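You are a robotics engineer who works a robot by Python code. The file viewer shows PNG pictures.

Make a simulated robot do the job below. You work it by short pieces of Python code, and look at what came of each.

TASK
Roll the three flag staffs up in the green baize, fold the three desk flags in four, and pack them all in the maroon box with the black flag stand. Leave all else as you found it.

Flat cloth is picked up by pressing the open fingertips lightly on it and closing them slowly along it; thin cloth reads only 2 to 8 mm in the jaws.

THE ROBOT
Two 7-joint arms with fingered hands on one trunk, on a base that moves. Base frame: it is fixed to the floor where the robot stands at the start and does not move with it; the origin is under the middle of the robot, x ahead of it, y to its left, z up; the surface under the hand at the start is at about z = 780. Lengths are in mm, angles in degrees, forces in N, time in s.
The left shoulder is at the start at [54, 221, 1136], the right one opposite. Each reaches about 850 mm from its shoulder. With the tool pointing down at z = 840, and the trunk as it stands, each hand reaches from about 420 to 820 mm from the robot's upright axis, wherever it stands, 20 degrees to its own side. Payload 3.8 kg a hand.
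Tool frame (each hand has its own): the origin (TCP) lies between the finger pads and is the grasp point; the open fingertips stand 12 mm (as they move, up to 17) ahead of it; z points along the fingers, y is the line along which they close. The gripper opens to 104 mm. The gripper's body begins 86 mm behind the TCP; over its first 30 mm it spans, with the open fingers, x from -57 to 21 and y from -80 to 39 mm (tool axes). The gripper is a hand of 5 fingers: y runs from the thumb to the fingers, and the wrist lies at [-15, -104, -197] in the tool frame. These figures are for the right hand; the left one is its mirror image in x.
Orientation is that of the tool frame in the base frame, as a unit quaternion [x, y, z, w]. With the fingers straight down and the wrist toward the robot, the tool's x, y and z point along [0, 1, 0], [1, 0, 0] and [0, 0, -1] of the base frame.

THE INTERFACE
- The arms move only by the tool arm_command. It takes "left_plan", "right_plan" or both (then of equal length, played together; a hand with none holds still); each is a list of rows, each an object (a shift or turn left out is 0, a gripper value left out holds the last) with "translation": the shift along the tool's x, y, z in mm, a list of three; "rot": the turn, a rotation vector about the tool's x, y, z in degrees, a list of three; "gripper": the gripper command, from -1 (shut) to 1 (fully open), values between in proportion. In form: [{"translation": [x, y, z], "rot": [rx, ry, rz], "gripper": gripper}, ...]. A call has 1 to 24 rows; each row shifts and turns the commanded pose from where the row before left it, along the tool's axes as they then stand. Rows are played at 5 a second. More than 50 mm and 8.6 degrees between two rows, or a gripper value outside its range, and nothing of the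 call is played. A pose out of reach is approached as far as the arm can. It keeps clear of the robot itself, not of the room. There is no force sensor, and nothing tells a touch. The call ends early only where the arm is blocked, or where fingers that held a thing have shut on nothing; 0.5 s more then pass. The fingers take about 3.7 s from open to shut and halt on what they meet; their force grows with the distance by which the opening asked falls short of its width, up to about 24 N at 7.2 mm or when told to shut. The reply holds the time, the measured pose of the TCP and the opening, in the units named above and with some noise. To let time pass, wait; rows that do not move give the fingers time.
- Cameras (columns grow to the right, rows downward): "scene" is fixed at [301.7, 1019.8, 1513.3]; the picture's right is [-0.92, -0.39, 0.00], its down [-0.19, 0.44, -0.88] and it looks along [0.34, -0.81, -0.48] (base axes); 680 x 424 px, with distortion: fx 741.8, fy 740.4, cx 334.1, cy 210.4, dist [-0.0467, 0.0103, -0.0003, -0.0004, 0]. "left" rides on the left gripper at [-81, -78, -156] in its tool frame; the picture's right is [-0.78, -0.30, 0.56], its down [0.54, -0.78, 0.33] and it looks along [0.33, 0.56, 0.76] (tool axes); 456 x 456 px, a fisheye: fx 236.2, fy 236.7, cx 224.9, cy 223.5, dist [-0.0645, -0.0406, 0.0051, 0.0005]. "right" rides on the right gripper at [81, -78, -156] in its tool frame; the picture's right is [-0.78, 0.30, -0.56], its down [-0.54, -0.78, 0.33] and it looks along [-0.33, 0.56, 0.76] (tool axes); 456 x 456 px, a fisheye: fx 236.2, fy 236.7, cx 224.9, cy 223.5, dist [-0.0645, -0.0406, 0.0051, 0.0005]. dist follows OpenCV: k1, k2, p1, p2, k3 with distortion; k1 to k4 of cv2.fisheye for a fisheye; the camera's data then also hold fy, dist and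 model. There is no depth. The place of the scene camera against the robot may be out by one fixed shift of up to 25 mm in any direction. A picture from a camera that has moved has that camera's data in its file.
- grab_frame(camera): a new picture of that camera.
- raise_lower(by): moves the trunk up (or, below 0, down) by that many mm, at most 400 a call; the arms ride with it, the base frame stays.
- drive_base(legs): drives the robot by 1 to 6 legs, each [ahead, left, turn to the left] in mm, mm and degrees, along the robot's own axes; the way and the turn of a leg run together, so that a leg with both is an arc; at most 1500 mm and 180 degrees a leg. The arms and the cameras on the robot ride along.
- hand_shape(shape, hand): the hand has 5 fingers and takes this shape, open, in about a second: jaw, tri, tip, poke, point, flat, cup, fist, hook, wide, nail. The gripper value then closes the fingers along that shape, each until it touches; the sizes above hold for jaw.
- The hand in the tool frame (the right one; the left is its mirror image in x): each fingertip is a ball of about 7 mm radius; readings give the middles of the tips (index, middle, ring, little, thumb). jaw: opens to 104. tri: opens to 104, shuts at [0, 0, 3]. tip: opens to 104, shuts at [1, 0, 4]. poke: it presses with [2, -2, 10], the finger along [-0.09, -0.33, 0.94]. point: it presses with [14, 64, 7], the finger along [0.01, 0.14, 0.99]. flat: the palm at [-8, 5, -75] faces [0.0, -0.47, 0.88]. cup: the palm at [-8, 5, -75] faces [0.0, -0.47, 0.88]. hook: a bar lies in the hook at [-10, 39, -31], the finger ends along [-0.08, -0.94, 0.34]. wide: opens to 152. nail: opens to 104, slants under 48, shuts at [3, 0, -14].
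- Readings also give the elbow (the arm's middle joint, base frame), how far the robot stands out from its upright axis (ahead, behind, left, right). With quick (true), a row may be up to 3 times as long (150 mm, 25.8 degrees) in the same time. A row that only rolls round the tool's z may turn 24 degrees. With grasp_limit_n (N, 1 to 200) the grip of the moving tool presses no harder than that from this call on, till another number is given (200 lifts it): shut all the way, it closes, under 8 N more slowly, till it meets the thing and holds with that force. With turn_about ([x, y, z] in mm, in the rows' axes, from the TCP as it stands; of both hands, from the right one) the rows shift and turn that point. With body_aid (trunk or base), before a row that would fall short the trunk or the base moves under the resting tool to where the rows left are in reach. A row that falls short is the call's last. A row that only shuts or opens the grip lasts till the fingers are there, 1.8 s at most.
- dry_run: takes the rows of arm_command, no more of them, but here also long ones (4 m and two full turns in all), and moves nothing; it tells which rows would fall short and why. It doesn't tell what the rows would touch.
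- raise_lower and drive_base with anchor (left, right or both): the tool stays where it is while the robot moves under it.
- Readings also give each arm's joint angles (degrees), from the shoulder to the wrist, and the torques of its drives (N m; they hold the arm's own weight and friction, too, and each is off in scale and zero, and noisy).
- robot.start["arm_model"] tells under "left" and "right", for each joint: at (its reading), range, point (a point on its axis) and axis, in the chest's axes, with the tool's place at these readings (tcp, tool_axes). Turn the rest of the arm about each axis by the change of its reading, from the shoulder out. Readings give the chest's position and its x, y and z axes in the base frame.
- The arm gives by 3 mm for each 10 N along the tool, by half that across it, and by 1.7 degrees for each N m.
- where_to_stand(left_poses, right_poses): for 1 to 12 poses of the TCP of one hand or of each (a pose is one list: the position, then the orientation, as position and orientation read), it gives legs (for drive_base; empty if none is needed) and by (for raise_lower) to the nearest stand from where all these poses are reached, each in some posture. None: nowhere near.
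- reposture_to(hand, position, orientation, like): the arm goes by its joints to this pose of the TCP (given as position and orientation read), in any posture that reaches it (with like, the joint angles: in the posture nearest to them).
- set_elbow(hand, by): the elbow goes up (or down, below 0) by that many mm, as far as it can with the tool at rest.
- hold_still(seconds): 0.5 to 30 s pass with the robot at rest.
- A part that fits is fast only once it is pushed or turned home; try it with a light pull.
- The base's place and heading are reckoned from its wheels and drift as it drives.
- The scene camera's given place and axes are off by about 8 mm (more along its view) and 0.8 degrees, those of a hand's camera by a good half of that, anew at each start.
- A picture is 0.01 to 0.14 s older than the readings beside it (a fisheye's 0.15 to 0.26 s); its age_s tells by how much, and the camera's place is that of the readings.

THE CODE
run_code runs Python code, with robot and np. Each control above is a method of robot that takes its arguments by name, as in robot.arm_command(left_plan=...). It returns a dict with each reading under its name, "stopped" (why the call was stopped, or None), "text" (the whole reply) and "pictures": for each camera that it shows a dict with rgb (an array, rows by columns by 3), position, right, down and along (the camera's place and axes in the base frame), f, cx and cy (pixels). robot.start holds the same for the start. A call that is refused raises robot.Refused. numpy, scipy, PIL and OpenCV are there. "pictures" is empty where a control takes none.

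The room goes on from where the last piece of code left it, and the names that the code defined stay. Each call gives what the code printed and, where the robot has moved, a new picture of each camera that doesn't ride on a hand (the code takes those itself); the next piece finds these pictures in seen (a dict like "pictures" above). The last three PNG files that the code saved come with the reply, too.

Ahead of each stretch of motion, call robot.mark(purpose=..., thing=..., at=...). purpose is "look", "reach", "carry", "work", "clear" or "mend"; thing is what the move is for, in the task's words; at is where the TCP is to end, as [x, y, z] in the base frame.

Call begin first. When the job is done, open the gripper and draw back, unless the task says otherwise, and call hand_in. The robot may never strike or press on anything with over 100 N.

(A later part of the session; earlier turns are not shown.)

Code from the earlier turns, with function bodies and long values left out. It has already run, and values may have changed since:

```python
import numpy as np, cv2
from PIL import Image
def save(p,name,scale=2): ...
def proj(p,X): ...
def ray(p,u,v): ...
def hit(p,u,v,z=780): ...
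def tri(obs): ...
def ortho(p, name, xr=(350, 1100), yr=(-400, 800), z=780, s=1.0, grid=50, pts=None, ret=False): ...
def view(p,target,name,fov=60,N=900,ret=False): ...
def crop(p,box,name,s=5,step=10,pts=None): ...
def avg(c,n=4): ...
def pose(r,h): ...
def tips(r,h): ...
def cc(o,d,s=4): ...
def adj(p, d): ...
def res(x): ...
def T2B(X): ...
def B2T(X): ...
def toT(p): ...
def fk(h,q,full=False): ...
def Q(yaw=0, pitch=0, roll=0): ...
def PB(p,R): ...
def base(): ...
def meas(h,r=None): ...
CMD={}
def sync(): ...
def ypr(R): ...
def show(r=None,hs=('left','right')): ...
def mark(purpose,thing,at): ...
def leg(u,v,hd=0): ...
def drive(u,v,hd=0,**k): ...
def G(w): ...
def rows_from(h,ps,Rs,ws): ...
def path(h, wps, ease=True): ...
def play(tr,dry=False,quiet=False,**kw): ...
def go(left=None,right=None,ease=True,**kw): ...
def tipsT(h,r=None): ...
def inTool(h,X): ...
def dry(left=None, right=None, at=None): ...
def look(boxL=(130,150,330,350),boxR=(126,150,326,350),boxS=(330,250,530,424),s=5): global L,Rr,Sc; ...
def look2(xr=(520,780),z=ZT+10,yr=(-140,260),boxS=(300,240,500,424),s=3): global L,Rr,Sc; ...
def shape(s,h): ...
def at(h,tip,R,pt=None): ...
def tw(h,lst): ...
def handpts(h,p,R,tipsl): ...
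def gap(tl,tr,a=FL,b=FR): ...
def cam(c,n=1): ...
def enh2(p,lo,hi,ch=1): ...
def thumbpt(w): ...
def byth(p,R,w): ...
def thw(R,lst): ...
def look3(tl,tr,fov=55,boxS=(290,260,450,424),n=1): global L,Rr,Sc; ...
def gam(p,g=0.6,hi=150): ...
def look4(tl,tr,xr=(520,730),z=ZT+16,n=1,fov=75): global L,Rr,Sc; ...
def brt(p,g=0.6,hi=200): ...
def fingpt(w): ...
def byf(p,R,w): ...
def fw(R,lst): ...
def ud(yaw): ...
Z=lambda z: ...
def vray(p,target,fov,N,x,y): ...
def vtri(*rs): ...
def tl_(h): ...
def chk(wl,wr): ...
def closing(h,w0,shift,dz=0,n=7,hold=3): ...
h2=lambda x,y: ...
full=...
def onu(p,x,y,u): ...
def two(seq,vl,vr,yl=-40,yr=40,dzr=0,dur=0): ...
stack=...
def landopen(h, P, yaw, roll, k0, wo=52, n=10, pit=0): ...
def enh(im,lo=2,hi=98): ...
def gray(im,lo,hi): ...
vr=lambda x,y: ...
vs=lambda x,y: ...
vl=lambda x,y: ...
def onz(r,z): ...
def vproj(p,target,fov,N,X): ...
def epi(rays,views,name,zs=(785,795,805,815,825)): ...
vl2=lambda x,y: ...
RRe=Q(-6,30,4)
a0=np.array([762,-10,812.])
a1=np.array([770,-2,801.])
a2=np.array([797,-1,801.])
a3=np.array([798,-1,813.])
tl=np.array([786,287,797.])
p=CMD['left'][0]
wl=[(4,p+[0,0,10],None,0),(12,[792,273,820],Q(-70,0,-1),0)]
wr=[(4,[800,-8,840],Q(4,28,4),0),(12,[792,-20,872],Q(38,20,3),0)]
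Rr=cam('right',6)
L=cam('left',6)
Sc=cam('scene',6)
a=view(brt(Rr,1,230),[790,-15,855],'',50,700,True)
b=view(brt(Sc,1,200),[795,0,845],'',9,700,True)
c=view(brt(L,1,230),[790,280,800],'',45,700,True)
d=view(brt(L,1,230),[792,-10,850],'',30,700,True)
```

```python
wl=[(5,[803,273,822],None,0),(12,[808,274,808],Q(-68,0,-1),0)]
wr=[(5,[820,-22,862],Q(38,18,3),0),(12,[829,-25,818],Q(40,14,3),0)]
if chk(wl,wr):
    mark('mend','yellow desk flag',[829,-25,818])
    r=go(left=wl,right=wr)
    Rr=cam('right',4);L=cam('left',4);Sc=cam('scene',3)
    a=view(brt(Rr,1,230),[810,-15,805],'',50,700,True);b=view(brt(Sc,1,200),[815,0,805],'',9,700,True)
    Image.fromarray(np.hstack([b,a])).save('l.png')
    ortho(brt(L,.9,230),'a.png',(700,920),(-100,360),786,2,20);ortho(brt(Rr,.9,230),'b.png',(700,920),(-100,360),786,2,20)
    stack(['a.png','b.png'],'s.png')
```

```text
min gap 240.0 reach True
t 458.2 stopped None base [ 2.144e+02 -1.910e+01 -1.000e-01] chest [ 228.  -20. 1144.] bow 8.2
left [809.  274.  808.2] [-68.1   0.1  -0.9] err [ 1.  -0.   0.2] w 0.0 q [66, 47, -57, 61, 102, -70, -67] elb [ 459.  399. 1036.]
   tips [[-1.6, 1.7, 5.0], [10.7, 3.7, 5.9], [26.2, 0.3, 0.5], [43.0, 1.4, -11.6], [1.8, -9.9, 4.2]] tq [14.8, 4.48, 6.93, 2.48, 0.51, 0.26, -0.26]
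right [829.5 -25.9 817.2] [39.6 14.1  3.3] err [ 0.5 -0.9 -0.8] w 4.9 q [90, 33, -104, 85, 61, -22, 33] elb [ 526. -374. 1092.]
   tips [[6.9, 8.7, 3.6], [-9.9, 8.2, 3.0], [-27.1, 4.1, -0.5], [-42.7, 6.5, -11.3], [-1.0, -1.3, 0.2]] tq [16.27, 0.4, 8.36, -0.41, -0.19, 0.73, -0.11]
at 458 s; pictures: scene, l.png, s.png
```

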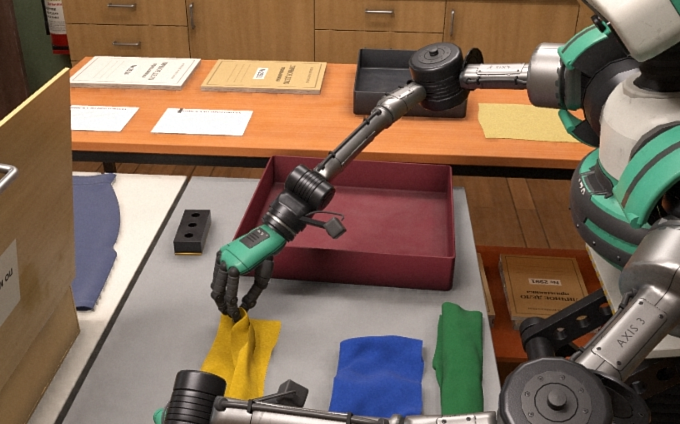

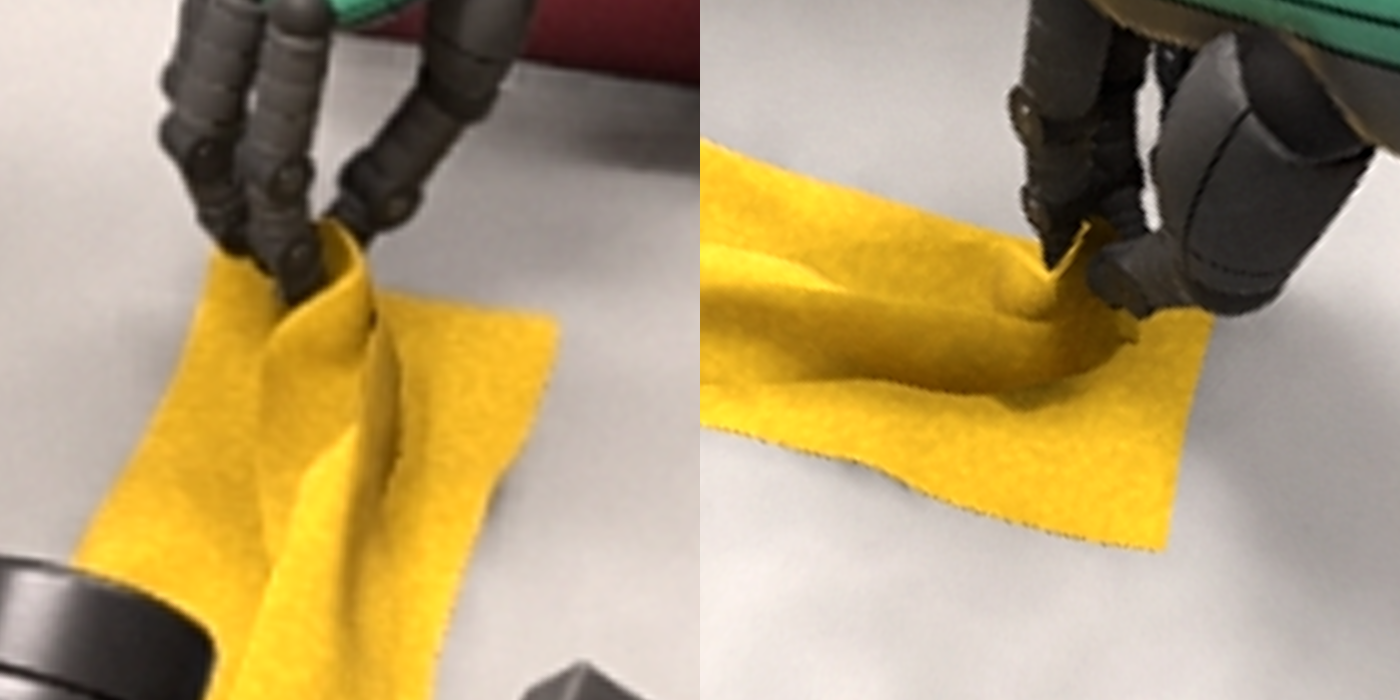

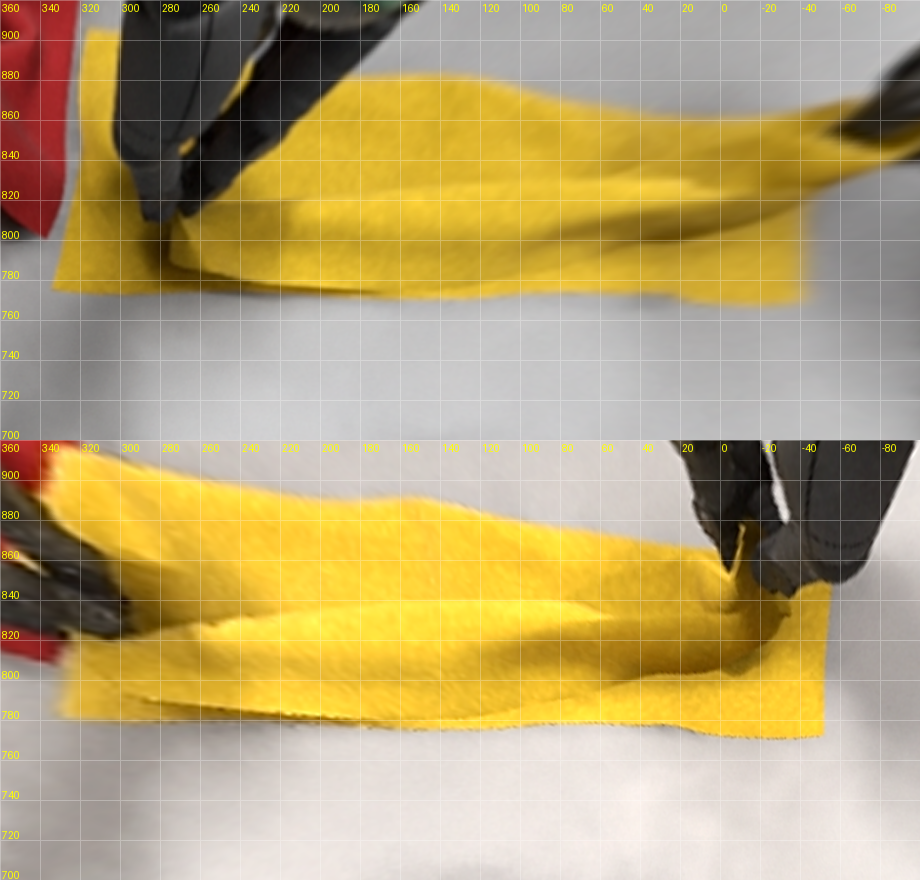

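```python
wr=[(3,[824,-32,824],None,0),(10,[818,-42,828],None,40),(15,[800,-62,858],Q(36,10,3),46)]
if chk(None,wr):
    mark('mend','yellow desk flag',[800,-62,858])
    r=go(right=wr)
    Rr=cam('right',8);L=cam('left',6);Sc=cam('scene',8)
    T=[810,-5,795]
    a=view(brt(Rr,1,230),T,'',36,800,True);b=view(brt(Sc,1,200),T,'',8,800,True)
    Image.fromarray(np.hstack([b,a])).save('l.png')
    ortho(brt(L,.9,230),'a.png',(700,920),(-100,360),786,2,20);ortho(brt(Rr,.9,230),'b.png',(700,920),(-100,360),786,2,20)
    stack(['a.png','b.png'],'s.png')
```

```text
min gap 251.0 reach True
t 461.6 stopped None base [ 2.144e+02 -1.910e+01 -1.000e-01] chest [ 228.  -20. 1143.] bow 8.2
right [800.3 -63.7 857.3] [35.9  9.8  3.1] err [ 0.3 -1.7 -0.7] w 45.2 q [96, 41, -104, 97, 62, -32, 38] elb [ 506. -412. 1120.]
   tips [[6.0, 30.0, 4.1], [-11.0, 29.8, 3.9], [-28.0, 29.8, -0.2], [-42.4, 32.9, -12.5], [-1.9, -30.2, 3.2]] tq [15.26, 0.27, 8.43, -1.0, -0.11, 0.7, -0.13]
at 462 s; pictures: scene, l.png, s.png
```

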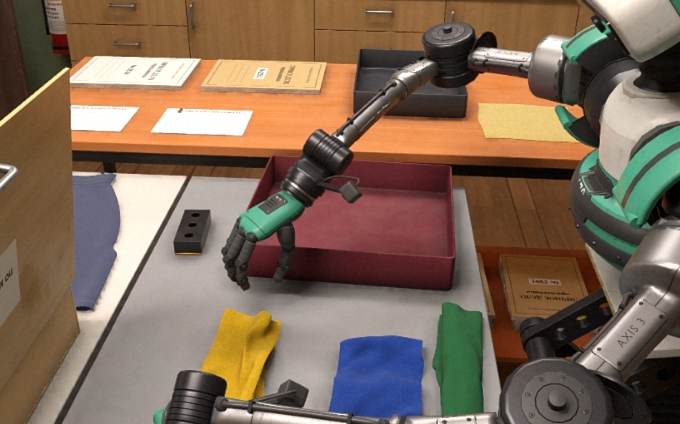

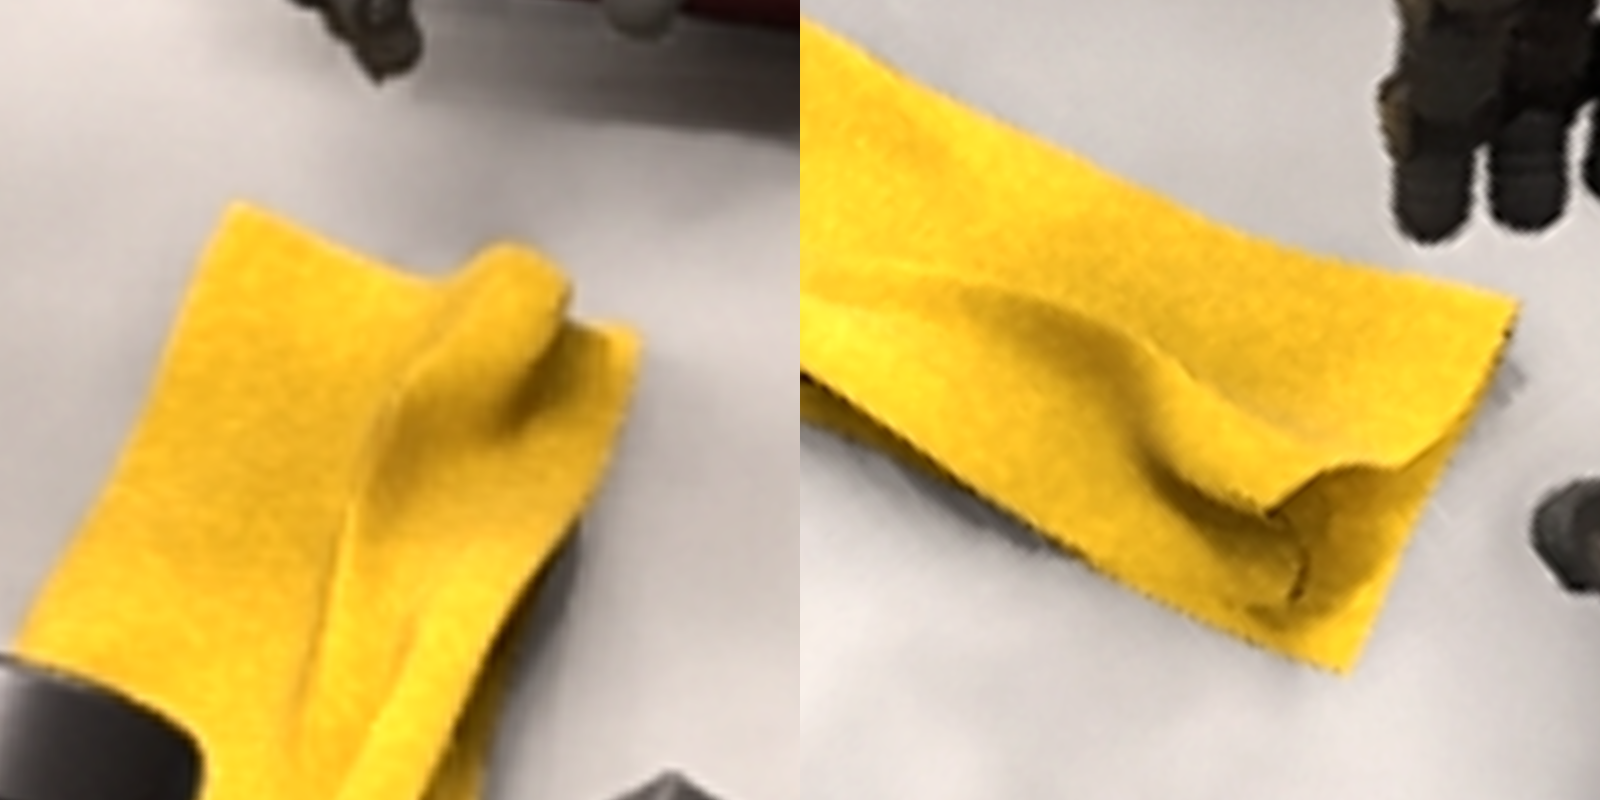

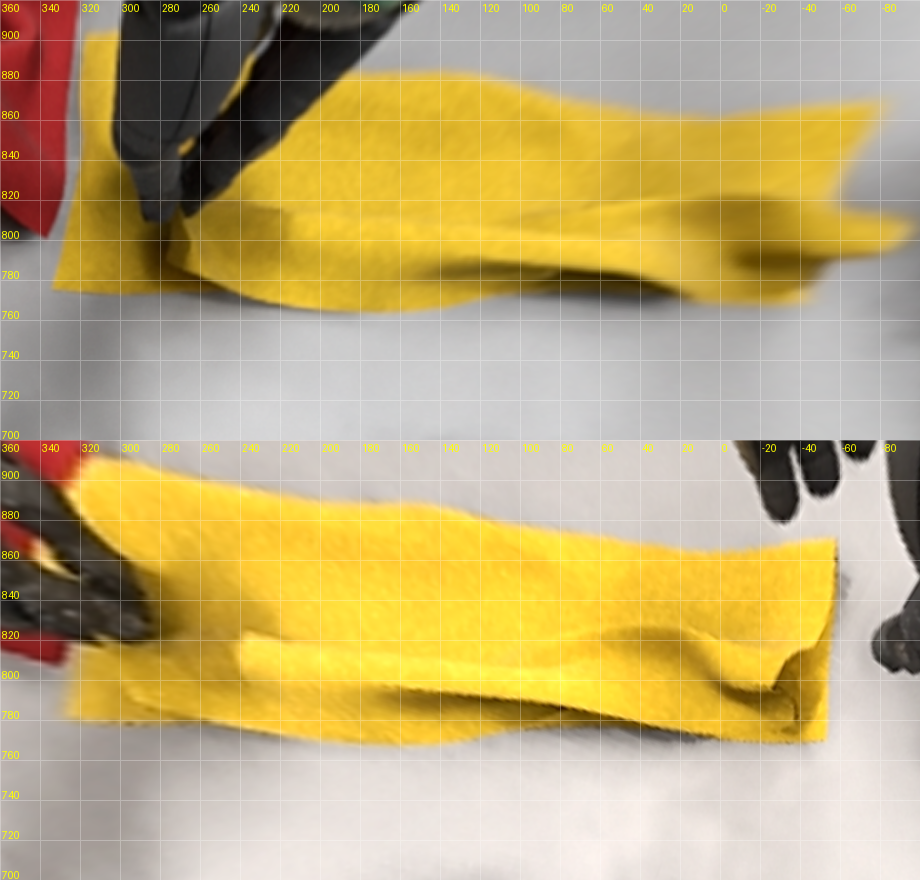

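```python
T=[810,-5,795]
rr=[vray(Rr,T,36,800,468,512),vray(Rr,T,36,800,540,468),vray(Rr,T,36,800,350,350),vray(Rr,T,36,800,360,470)]
epi(rr,[(brt(Rr,1,230),T,36,700),(brt(Sc,1,200),T,8,700)],'s.png')
for r_ in rr: print([onz(r_,z).tolist() for z in (795,805,815)])
```

```text
[[791.0, -28.0, 795.0], [786.0, -30.0, 805.0], [780.0, -32.0, 815.0]]
[[806.0, -37.0, 795.0], [800.0, -39.0, 805.0], [794.0, -40.0, 815.0]]
[[817.0, 10.0, 795.0], [811.0, 6.0, 805.0], [804.0, 3.0, 815.0]]
[[791.0, -5.0, 795.0], [786.0, -8.0, 805.0], [780.0, -10.0, 815.0]]
at 462 s; pictures: s.png
```

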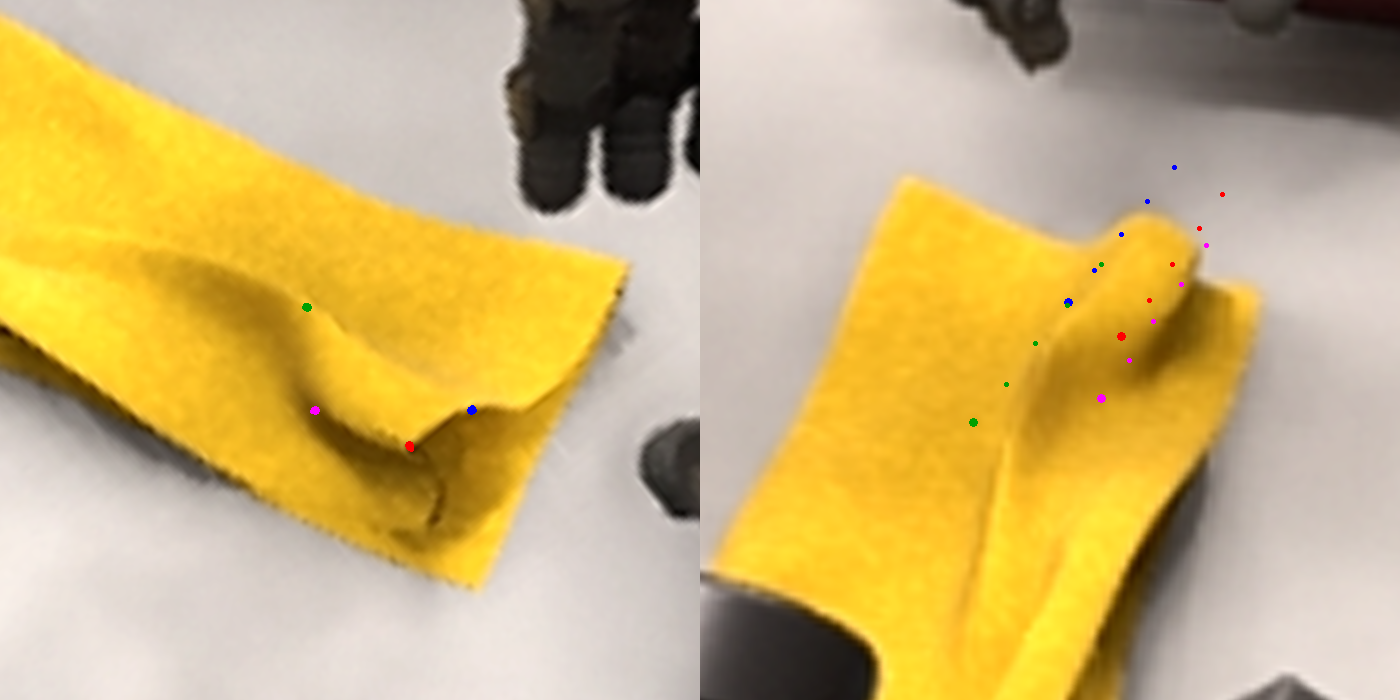

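```python
Rq=Q(4,8,2)
Pq=np.array([796,-17,806.])
wr=[(6,Pq+[0,-4,36],Rq,48),(10,Pq,Rq,48),(19,Pq+Z(1),None,0),(22,None,None,0)]
if chk(None,wr):
    mark('mend','yellow desk flag',Pq)
    r=go(right=wr,grasp_limit_n=12)
    wl=[(4,[818,273,828],None,0),(12,[872,271,888],Q(-62,8,-1),0)]
    wr=[(4,[808,-17,836],Q(8,8,2),0),(12,[884,-18,892],Q(22,12,2),0)]
    if chk(wl,wr):
        r=go(left=wl,right=wr)
        Rr=cam('right',3);L=cam('left',3);Sc=cam('scene',3)
        full(Rr,'r.png',.9);full(L,'l.png',.9)
        ortho(brt(L,.9,230),'a.png',(720,960),(-100,360),786,2,20);ortho(brt(Rr,.9,230),'b.png',(720,960),(-100,360),786,2,20)
        stack(['a.png','b.png'],'s.png')
```

```text
min gap 211.0 reach True
t 468.3 stopped None base [ 2.144e+02 -1.910e+01 -1.000e-01] chest [ 228.  -20. 1143.] bow 8.2
right [796.6 -17.6 805.7] [4.  7.9 1.9] err [ 0.6 -0.6 -1.3] w 9.9 q [86, 25, -100, 93, 31, -62, 85] elb [ 538. -339. 1074.]
   tips [[6.3, 11.5, 4.1], [-11.5, 12.3, 2.6], [-26.7, 8.2, 0.3], [-42.9, 10.1, -12.3], [1.4, -3.2, -0.2]] tq [15.11, 0.25, 7.93, 0.22, -0.72, 0.13, -0.09]
min gap 213.0 reach True
t 471.3 stopped None base [ 2.143e+02 -1.910e+01 -1.000e-01] chest [ 228.  -20. 1144.] bow 8.2
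left [873.  271.2 888.3] [-61.9   8.3  -0.9] err [1.  0.2 0.3] w 0.0 q [76, 39, -52, 45, 103, -74, -67] elb [ 498.  366. 1063.]
   tips [[-1.6, 1.7, 5.0], [10.7, 3.7, 5.9], [26.2, 0.3, 0.5], [43.0, 1.4, -11.6], [1.8, -9.9, 4.2]] tq [16.68, 3.68, 5.69, 3.84, 0.69, 0.31, -0.19]
right [884.3 -18.8 891.9] [21.6 12.1  2.3] err [ 0.3 -0.8 -0.1] w 9.8 q [94, 25, -96, 78, 53, -42, 51] elb [ 544. -338. 1114.]
   tips [[5.8, 10.5, 2.3], [-11.5, 12.3, 2.6], [-26.7, 8.2, 0.3], [-42.9, 10.1, -12.3], [1.4, -3.2, -0.2]] tq [16.84, 0.76, 8.38, -0.54, -0.5, 0.63, -0.04]
at 471 s; pictures: scene, r.png, l.png, s.png
```

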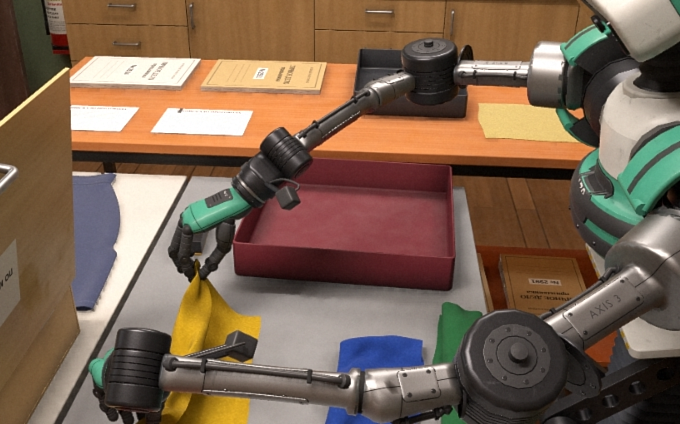

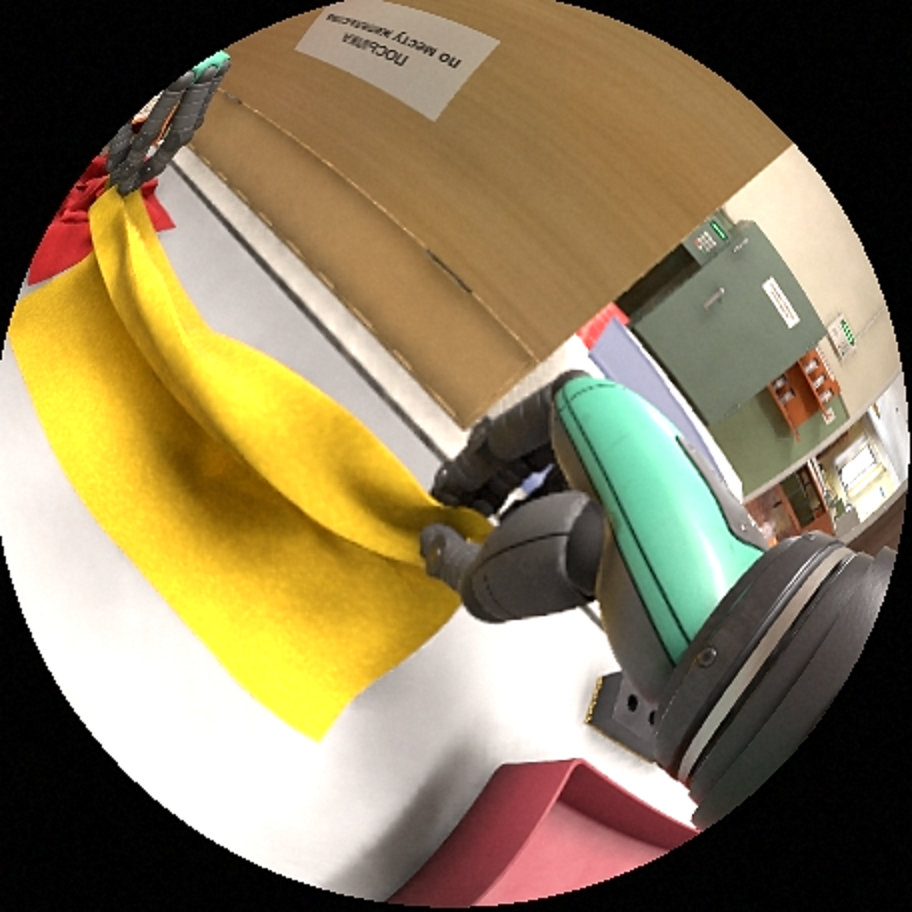

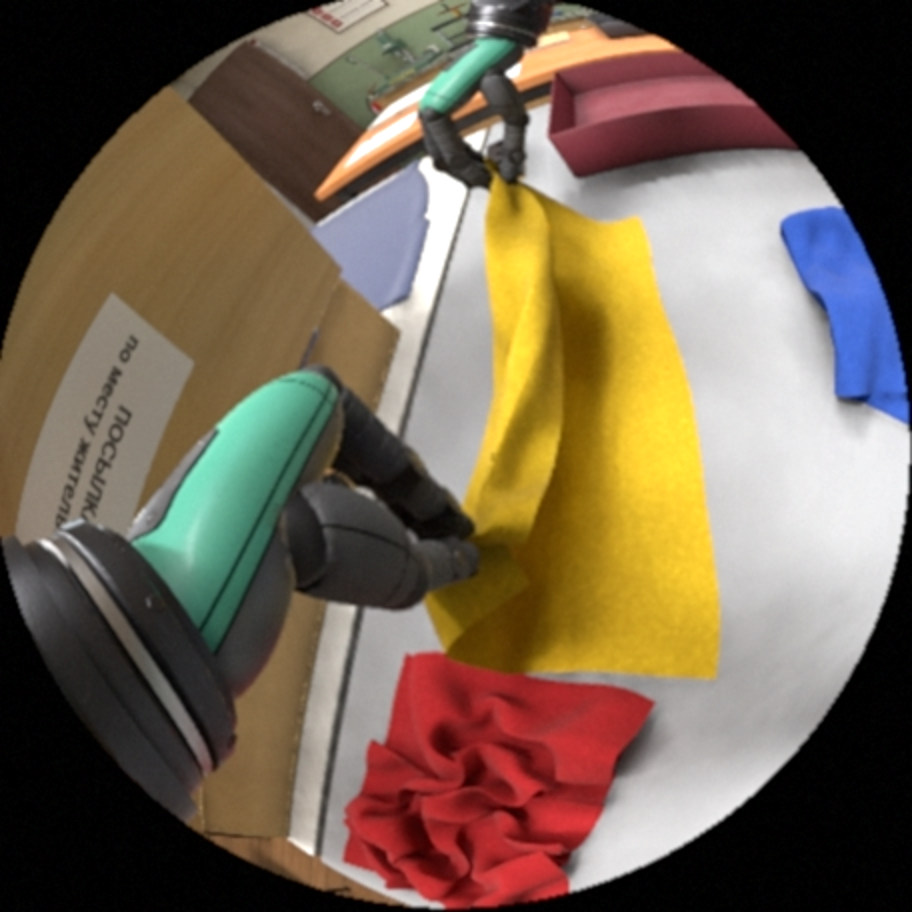

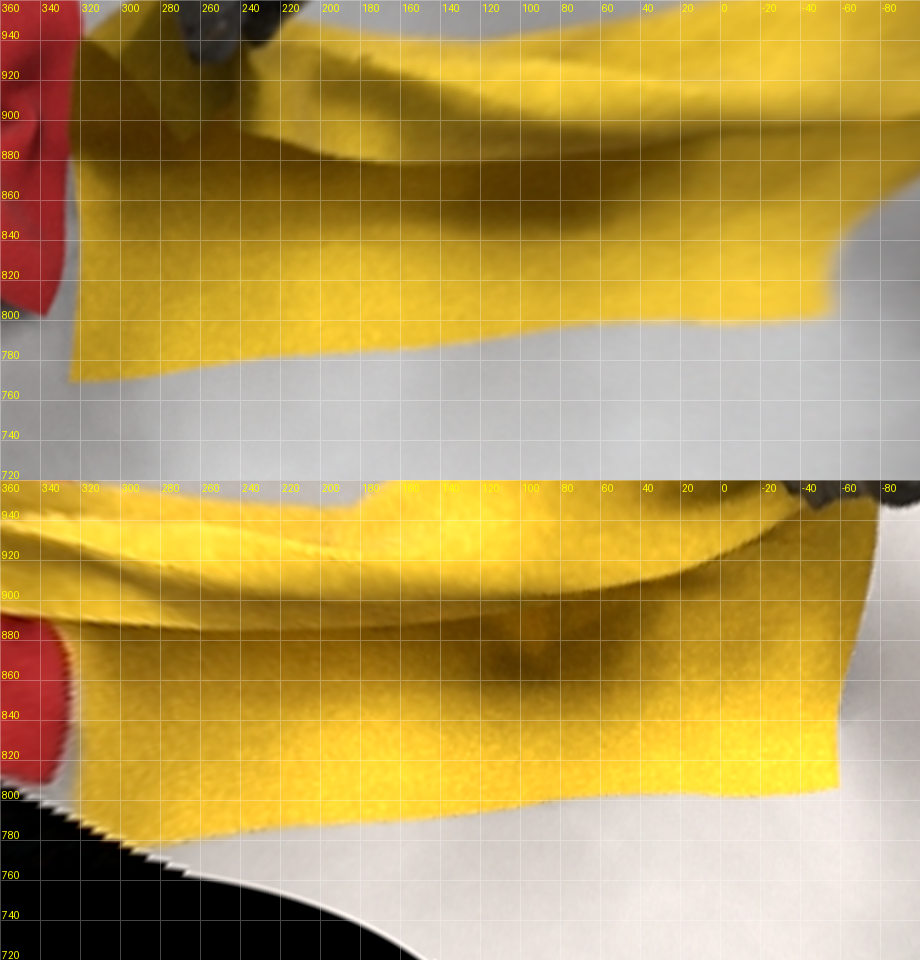

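```python
wl=[(7,[800,258,1010],Q(-52,10,-2),0),(14,[700,232,1035],Q(-50,8,-2),0)]
wr=[(7,[812,-28,968],Q(22,8,2),0),(14,[700,-53,988],Q(24,4,2),0)]
if chk(wl,wr):
    mark('mend','yellow desk flag',[700,-53,988])
    r=go(left=wl,right=wr)
    Rr=cam('right',3);L=cam('left',3);Sc=cam('scene',3)
    full(Rr,'r.png',.9);full(L,'l.png',.9);view(brt(Sc,.8),[700,60,900],'s.png',22,800)
```

```text
min gap 235.0 reach True
t 475.2 stopped None base [ 2.144e+02 -1.910e+01 -1.000e-01] chest [ 228.  -20. 1145.] bow 8.1
left [ 700.2  231.4 1035.2] [-50.    8.5  -2. ] err [ 0.2 -0.6  0.2] w 0.0 q [71, 78, -47, 111, 108, -64, -20] elb [ 347.  483. 1119.]
   tips [[-1.6, 1.7, 5.0], [10.7, 3.7, 5.9], [26.2, 0.3, 0.5], [43.0, 1.4, -11.6], [1.8, -9.9, 4.2]] tq [9.81, 5.37, 8.45, 0.38, 0.3, 0.69, -0.17]
right [699.4 -54.1 987.5] [24.1  4.   1.8] err [-0.6 -1.1 -0.5] w 9.8 q [107, 46, -92, 122, 64, -65, 59] elb [ 489. -432. 1170.]
   tips [[5.8, 10.5, 2.3], [-11.5, 12.3, 2.6], [-26.7, 8.2, 0.3], [-42.9, 10.1, -12.3], [1.4, -3.2, -0.2]] tq [12.94, 0.62, 8.36, -1.62, -0.55, 0.41, -0.04]
at 476 s; pictures: scene, r.png, l.png, s.png
```

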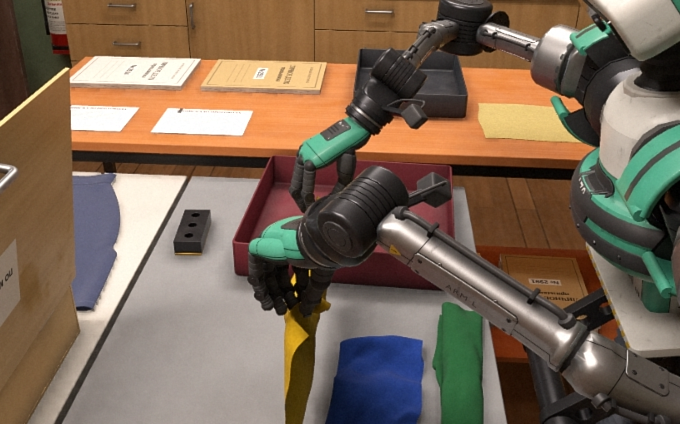

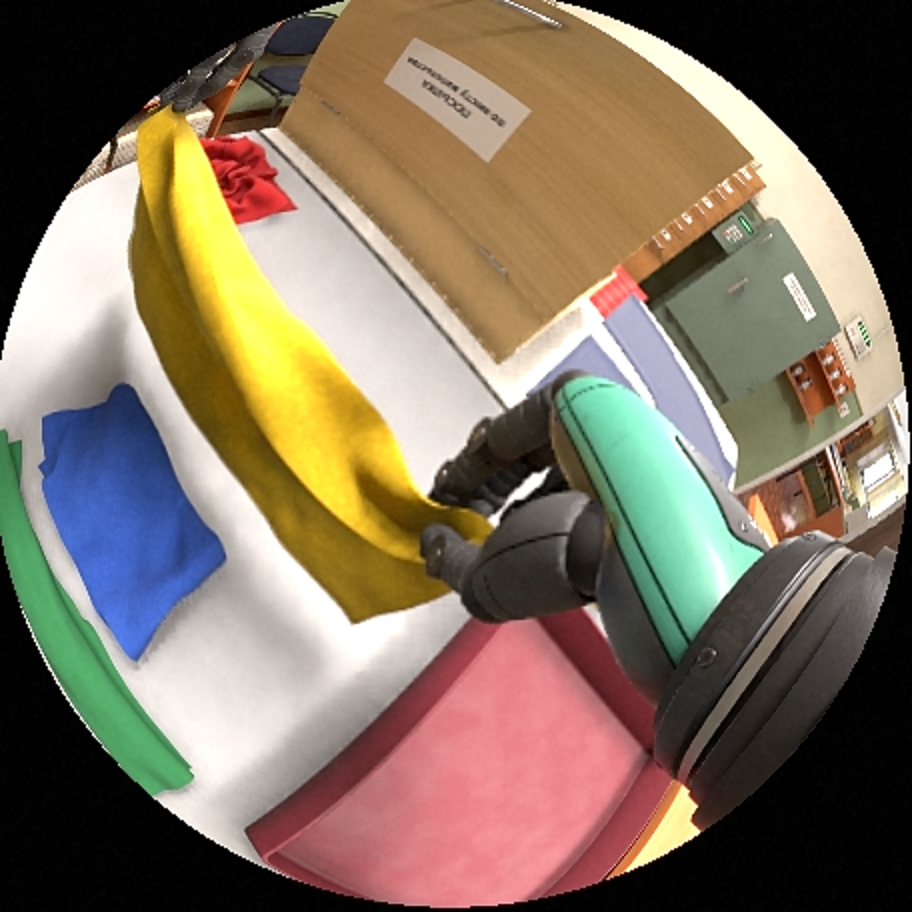

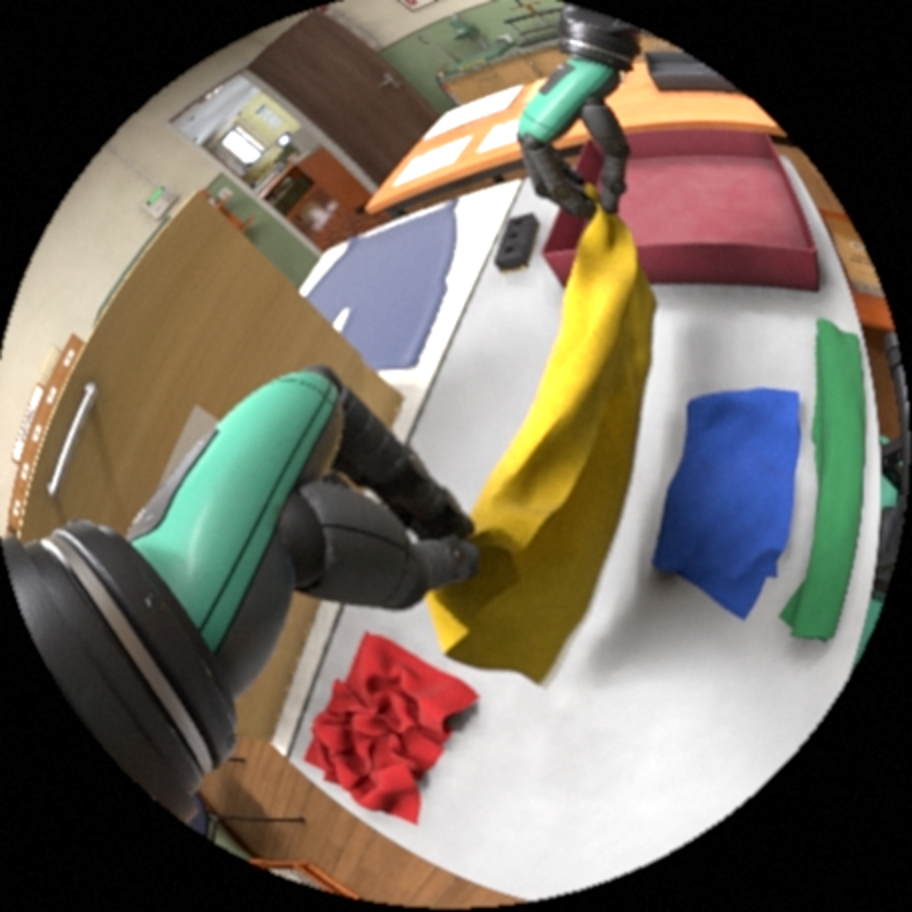

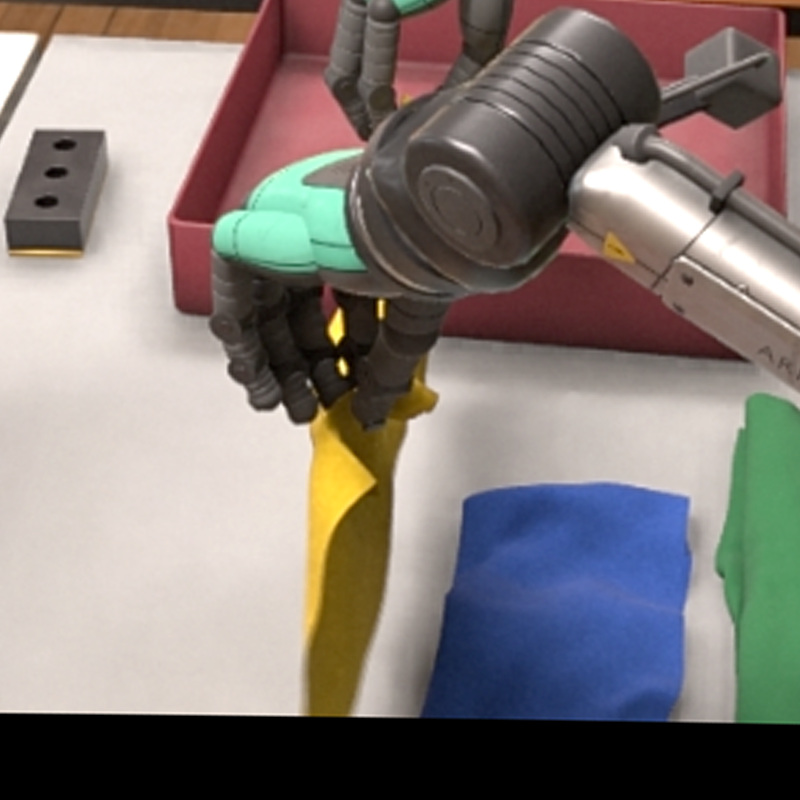

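```python
wl=[(3,[718,232,1008],Q(-48,8,-2),0),(7,[792,232,968],Q(-45,10,-2),0),(11,[865,232,915],Q(-42,12,-2),0),(16,[912,232,835],Q(-40,14,-2),0),(22,[914,234,838],None,36)]
wr=[(3,[716,-53,960],Q(24,5,2),0),(7,[778,-53,926],Q(24,8,2),0),(11,[838,-53,885],Q(24,12,2),0),(16,[874,-53,830],Q(24,14,2),0),(22,[876,-54,833],None,40)]
if chk(wl,wr):
    mark('mend','yellow desk flag',[874,-53,830])
    r=go(left=wl,right=wr)
    wl=[(3,[900,240,875],None,42),(10,[785,262,860],Q(-20,2,-1),46)]
    wr=[(3,[864,-58,870],None,44),(10,[785,-80,860],Q(20,2,1),46)]
    if chk(wl,wr):
        r=go(left=wl,right=wr)
        Rr=cam('right',4);L=cam('left',4);Sc=cam('scene',3)
        full(Rr,'r.png',.9);full(L,'l.png',.9)
        ortho(brt(L,.9,230),'a.png',(680,980),(-140,340),785,2,20);ortho(brt(Rr,.9,230),'b.png',(680,980),(-140,340),785,2,20)
        stack(['a.png','b.png'],'s.png')
```

```text
min gap 233.0 reach True
t 483.0 stopped None base [ 2.144e+02 -1.910e+01 -1.000e-01] chest [ 228.  -20. 1144.] bow 8.2
left [914.5 234.3 839. ] [-39.8  14.2  -2. ] err [0.5 0.3 1. ] w 34.5 q [68, 38, -52, 53, 96, -49, -46] elb [ 486.  363. 1027.]
   tips [[-6.5, 24.8, 4.2], [10.8, 25.5, 4.1], [28.3, 25.0, 0.5], [42.3, 26.6, -12.5], [1.4, -24.7, 2.9]] tq [17.18, 3.41, 6.51, 3.58, 0.48, 0.44, -0.25]
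right [875.7 -55.  832.4] [24.1 13.9  1.9] err [-0.3 -1.  -0.6] w 38.7 q [88, 31, -98, 81, 45, -33, 52] elb [ 529. -365. 1086.]
   tips [[6.3, 27.1, 4.7], [-11.3, 27.2, 3.7], [-28.0, 26.4, 0.3], [-42.8, 29.4, -11.9], [-0.8, -28.2, 3.2]] tq [16.98, 0.18, 8.28, -0.47, -0.27, 0.62, -0.13]
min gap 202.0 reach True
t 485.5 stopped None base [ 2.143e+02 -1.910e+01 -1.000e-01] chest [ 228.  -20. 1143.] bow 8.2
left [785.4 262.1 860.7] [-19.7   2.3  -1.1] err [0.4 0.1 0.7] w 45.4 q [63, 67, -61, 101, 68, -50, 14] elb [ 389.  459. 1068.]
   tips [[-5.8, 29.2, 3.1], [10.3, 30.1, 3.9], [28.3, 31.0, -0.3], [42.0, 32.9, -12.1], [0.2, -31.3, 3.7]] tq [12.11, 5.18, 8.81, 1.68, -0.06, 0.6, -0.26]
right [784.5 -80.5 859.3] [19.9  2.   1.3] err [-0.5 -0.5 -0.7] w 44.9 q [96, 40, -100, 101, 54, -52, 56] elb [ 510. -406. 1120.]
   tips [[5.9, 29.6, 3.7], [-10.7, 30.3, 4.2], [-27.6, 29.9, 0.2], [-42.7, 31.4, -11.9], [0.6, -30.6, 3.1]] tq [15.0, 0.17, 8.82, -0.7, -0.39, 0.42, -0.12]
at 486 s; pictures: scene, r.png, l.png, s.png
```

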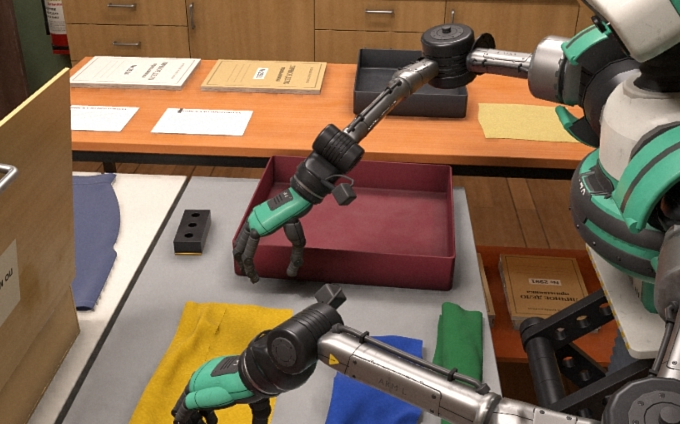

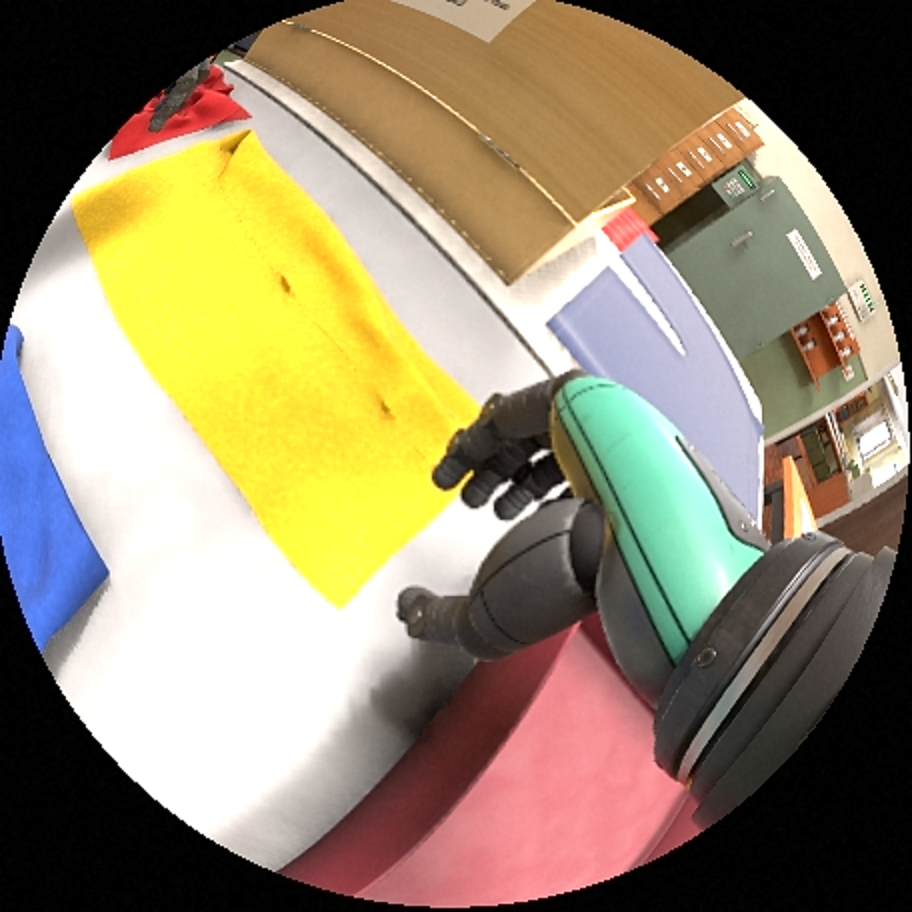

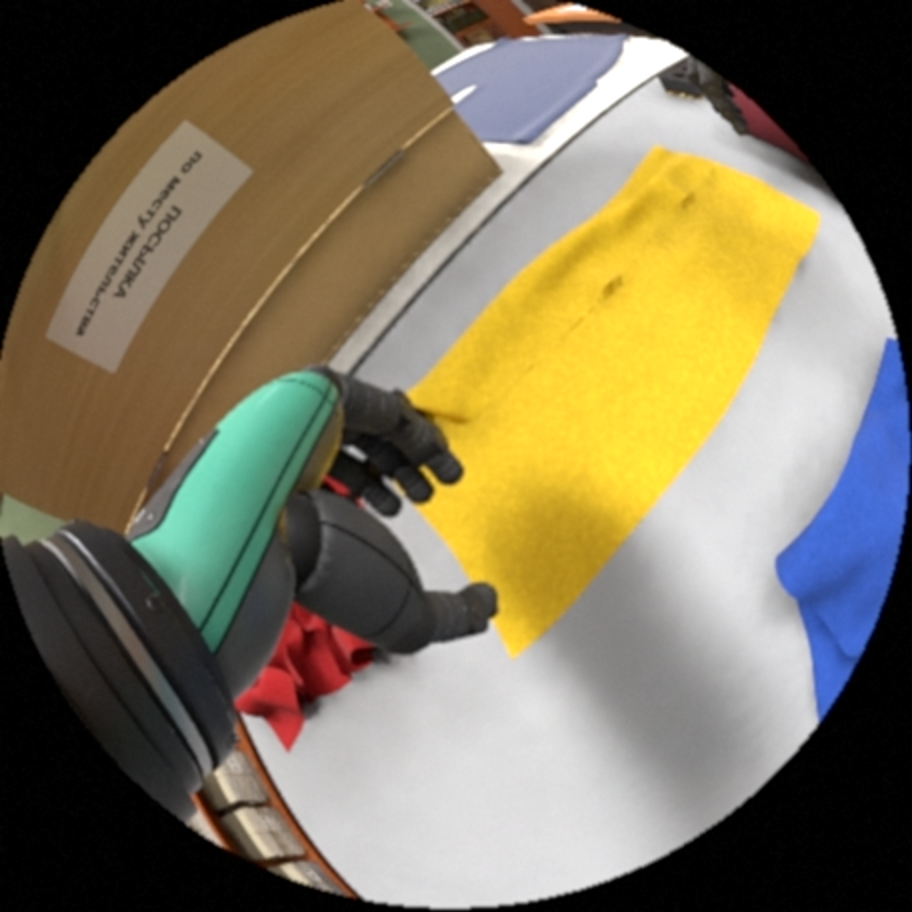

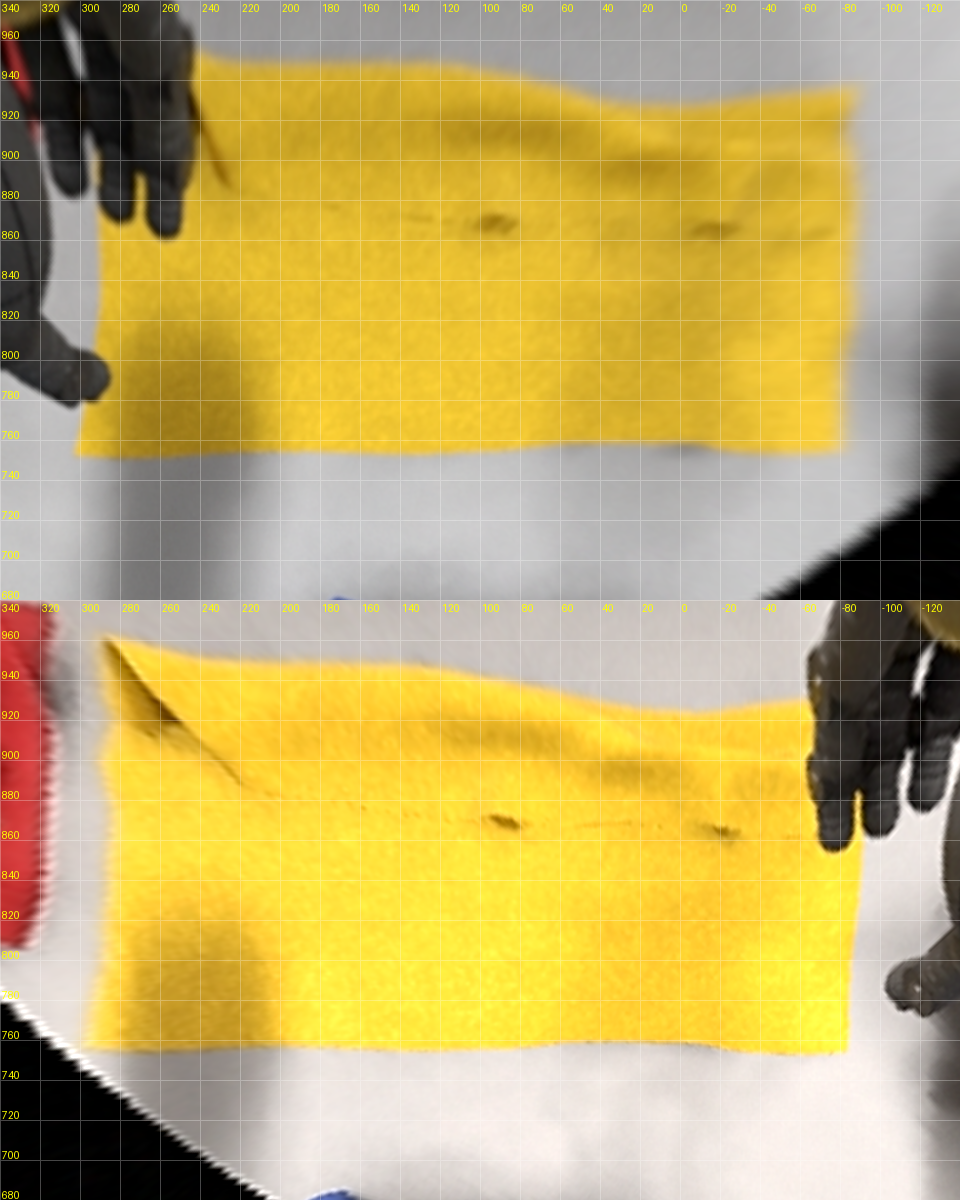

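```python
w0=48
RL=Q(-15,1.2,-1);RR=Q(15,0.3,1)
PL=byth([767,279,0],RL,w0);PL[2]=791.5
PR=byth([767,-60,0],RR,w0);PR[2]=795.5
wl=[(5,PL+Z(16),RL,w0),(8,PL,RL,w0)];wr=[(5,PR+Z(16),RR,w0),(8,PR,RR,w0)]
if chk(wl,wr):
    mark('mend','yellow desk flag',PR)
    r=go(left=wl,right=wr)
    PL[2]=meas('left')[0][2]-4;PR[2]=meas('right')[0][2]-4
    r=go(left=[(1,PL,None,w0),(8,PL+Z(-.7),None,22)],right=[(1,PR,None,w0),(8,PR+Z(-.7),None,22)],ease=False)
    def closeups(fov=50):
        global Rr,L
        Rr=cam('right',2);L=cam('left',2)
        a=view(brt(Rr,.9,230),meas('right')[0],'',fov,700,True);b=view(brt(L,.9,230),meas('left')[0],'',fov,700,True)
        Image.fromarray(np.hstack([b,a])).save('l.png')
    closeups()
```

```text
min gap 161.0 reach True
t 487.6 stopped None base [ 2.143e+02 -1.910e+01 -1.000e-01] chest [ 227.  -20. 1144.] bow 8.1
left [797.9 270.6 794.1] [-15.    1.5  -1.1] err [ 0.5 -0.3  2.6] w 47.3 q [60, 62, -65, 93, 61, -44, 19] elb [ 400.  447. 1047.]
   tips [[-6.3, 31.1, 3.7], [11.3, 30.8, 4.5], [28.3, 31.0, -0.3], [41.8, 34.6, -12.1], [0.2, -31.3, 3.7]] tq [10.58, 5.08, 6.7, 1.66, -0.02, 0.21, -0.27]
right [796.8 -52.5 796.6] [15.1  0.4  1.2] err [-0.6 -0.6  1.1] w 47.6 q [90, 30, -102, 91, 47, -51, 65] elb [ 530. -364. 1090.]
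   tips [[5.9, 31.0, 4.6], [-11.2, 31.8, 4.1], [-27.7, 30.3, 0.5], [-43.9, 32.4, -11.6], [0.2, -32.1, 3.3]] tq [13.89, 0.34, 7.0, -0.39, -0.26, 0.2, -0.12]
t 491.0 stopped None base [ 2.144e+02 -1.910e+01 -1.000e-01] chest [ 227.  -20. 1144.] bow 8.1
left [798.9 270.6 792.5] [-14.9   1.8  -1.1] err [ 1.5 -0.3  3.1] w 17.7 q [60, 62, -65, 93, 61, -44, 19] elb [ 400.  446. 1046.]
   tips [[-6.0, 13.4, 3.6], [10.5, 16.0, 2.2], [27.7, 13.1, -0.1], [42.8, 15.5, -11.7], [-0.9, -6.3, -0.3]] tq [9.61, 6.57, 6.61, 2.09, -0.15, 0.1, -0.21]
right [798.  -52.1 795.4] [15.1  0.7  1.3] err [ 0.6 -0.2  3.5] w 20.5 q [89, 30, -102, 91, 47, -51, 65] elb [ 530. -363. 1089.]
   tips [[6.4, 15.7, 3.4], [-10.8, 16.1, 3.5], [-27.6, 12.8, -0.4], [-42.9, 15.0, -12.1], [1.5, -11.5, 1.4]] tq [12.2, 0.46, 5.15, -0.32, 0.16, -0.1, -0.18]
at 491 s; pictures: scene, l.png
```

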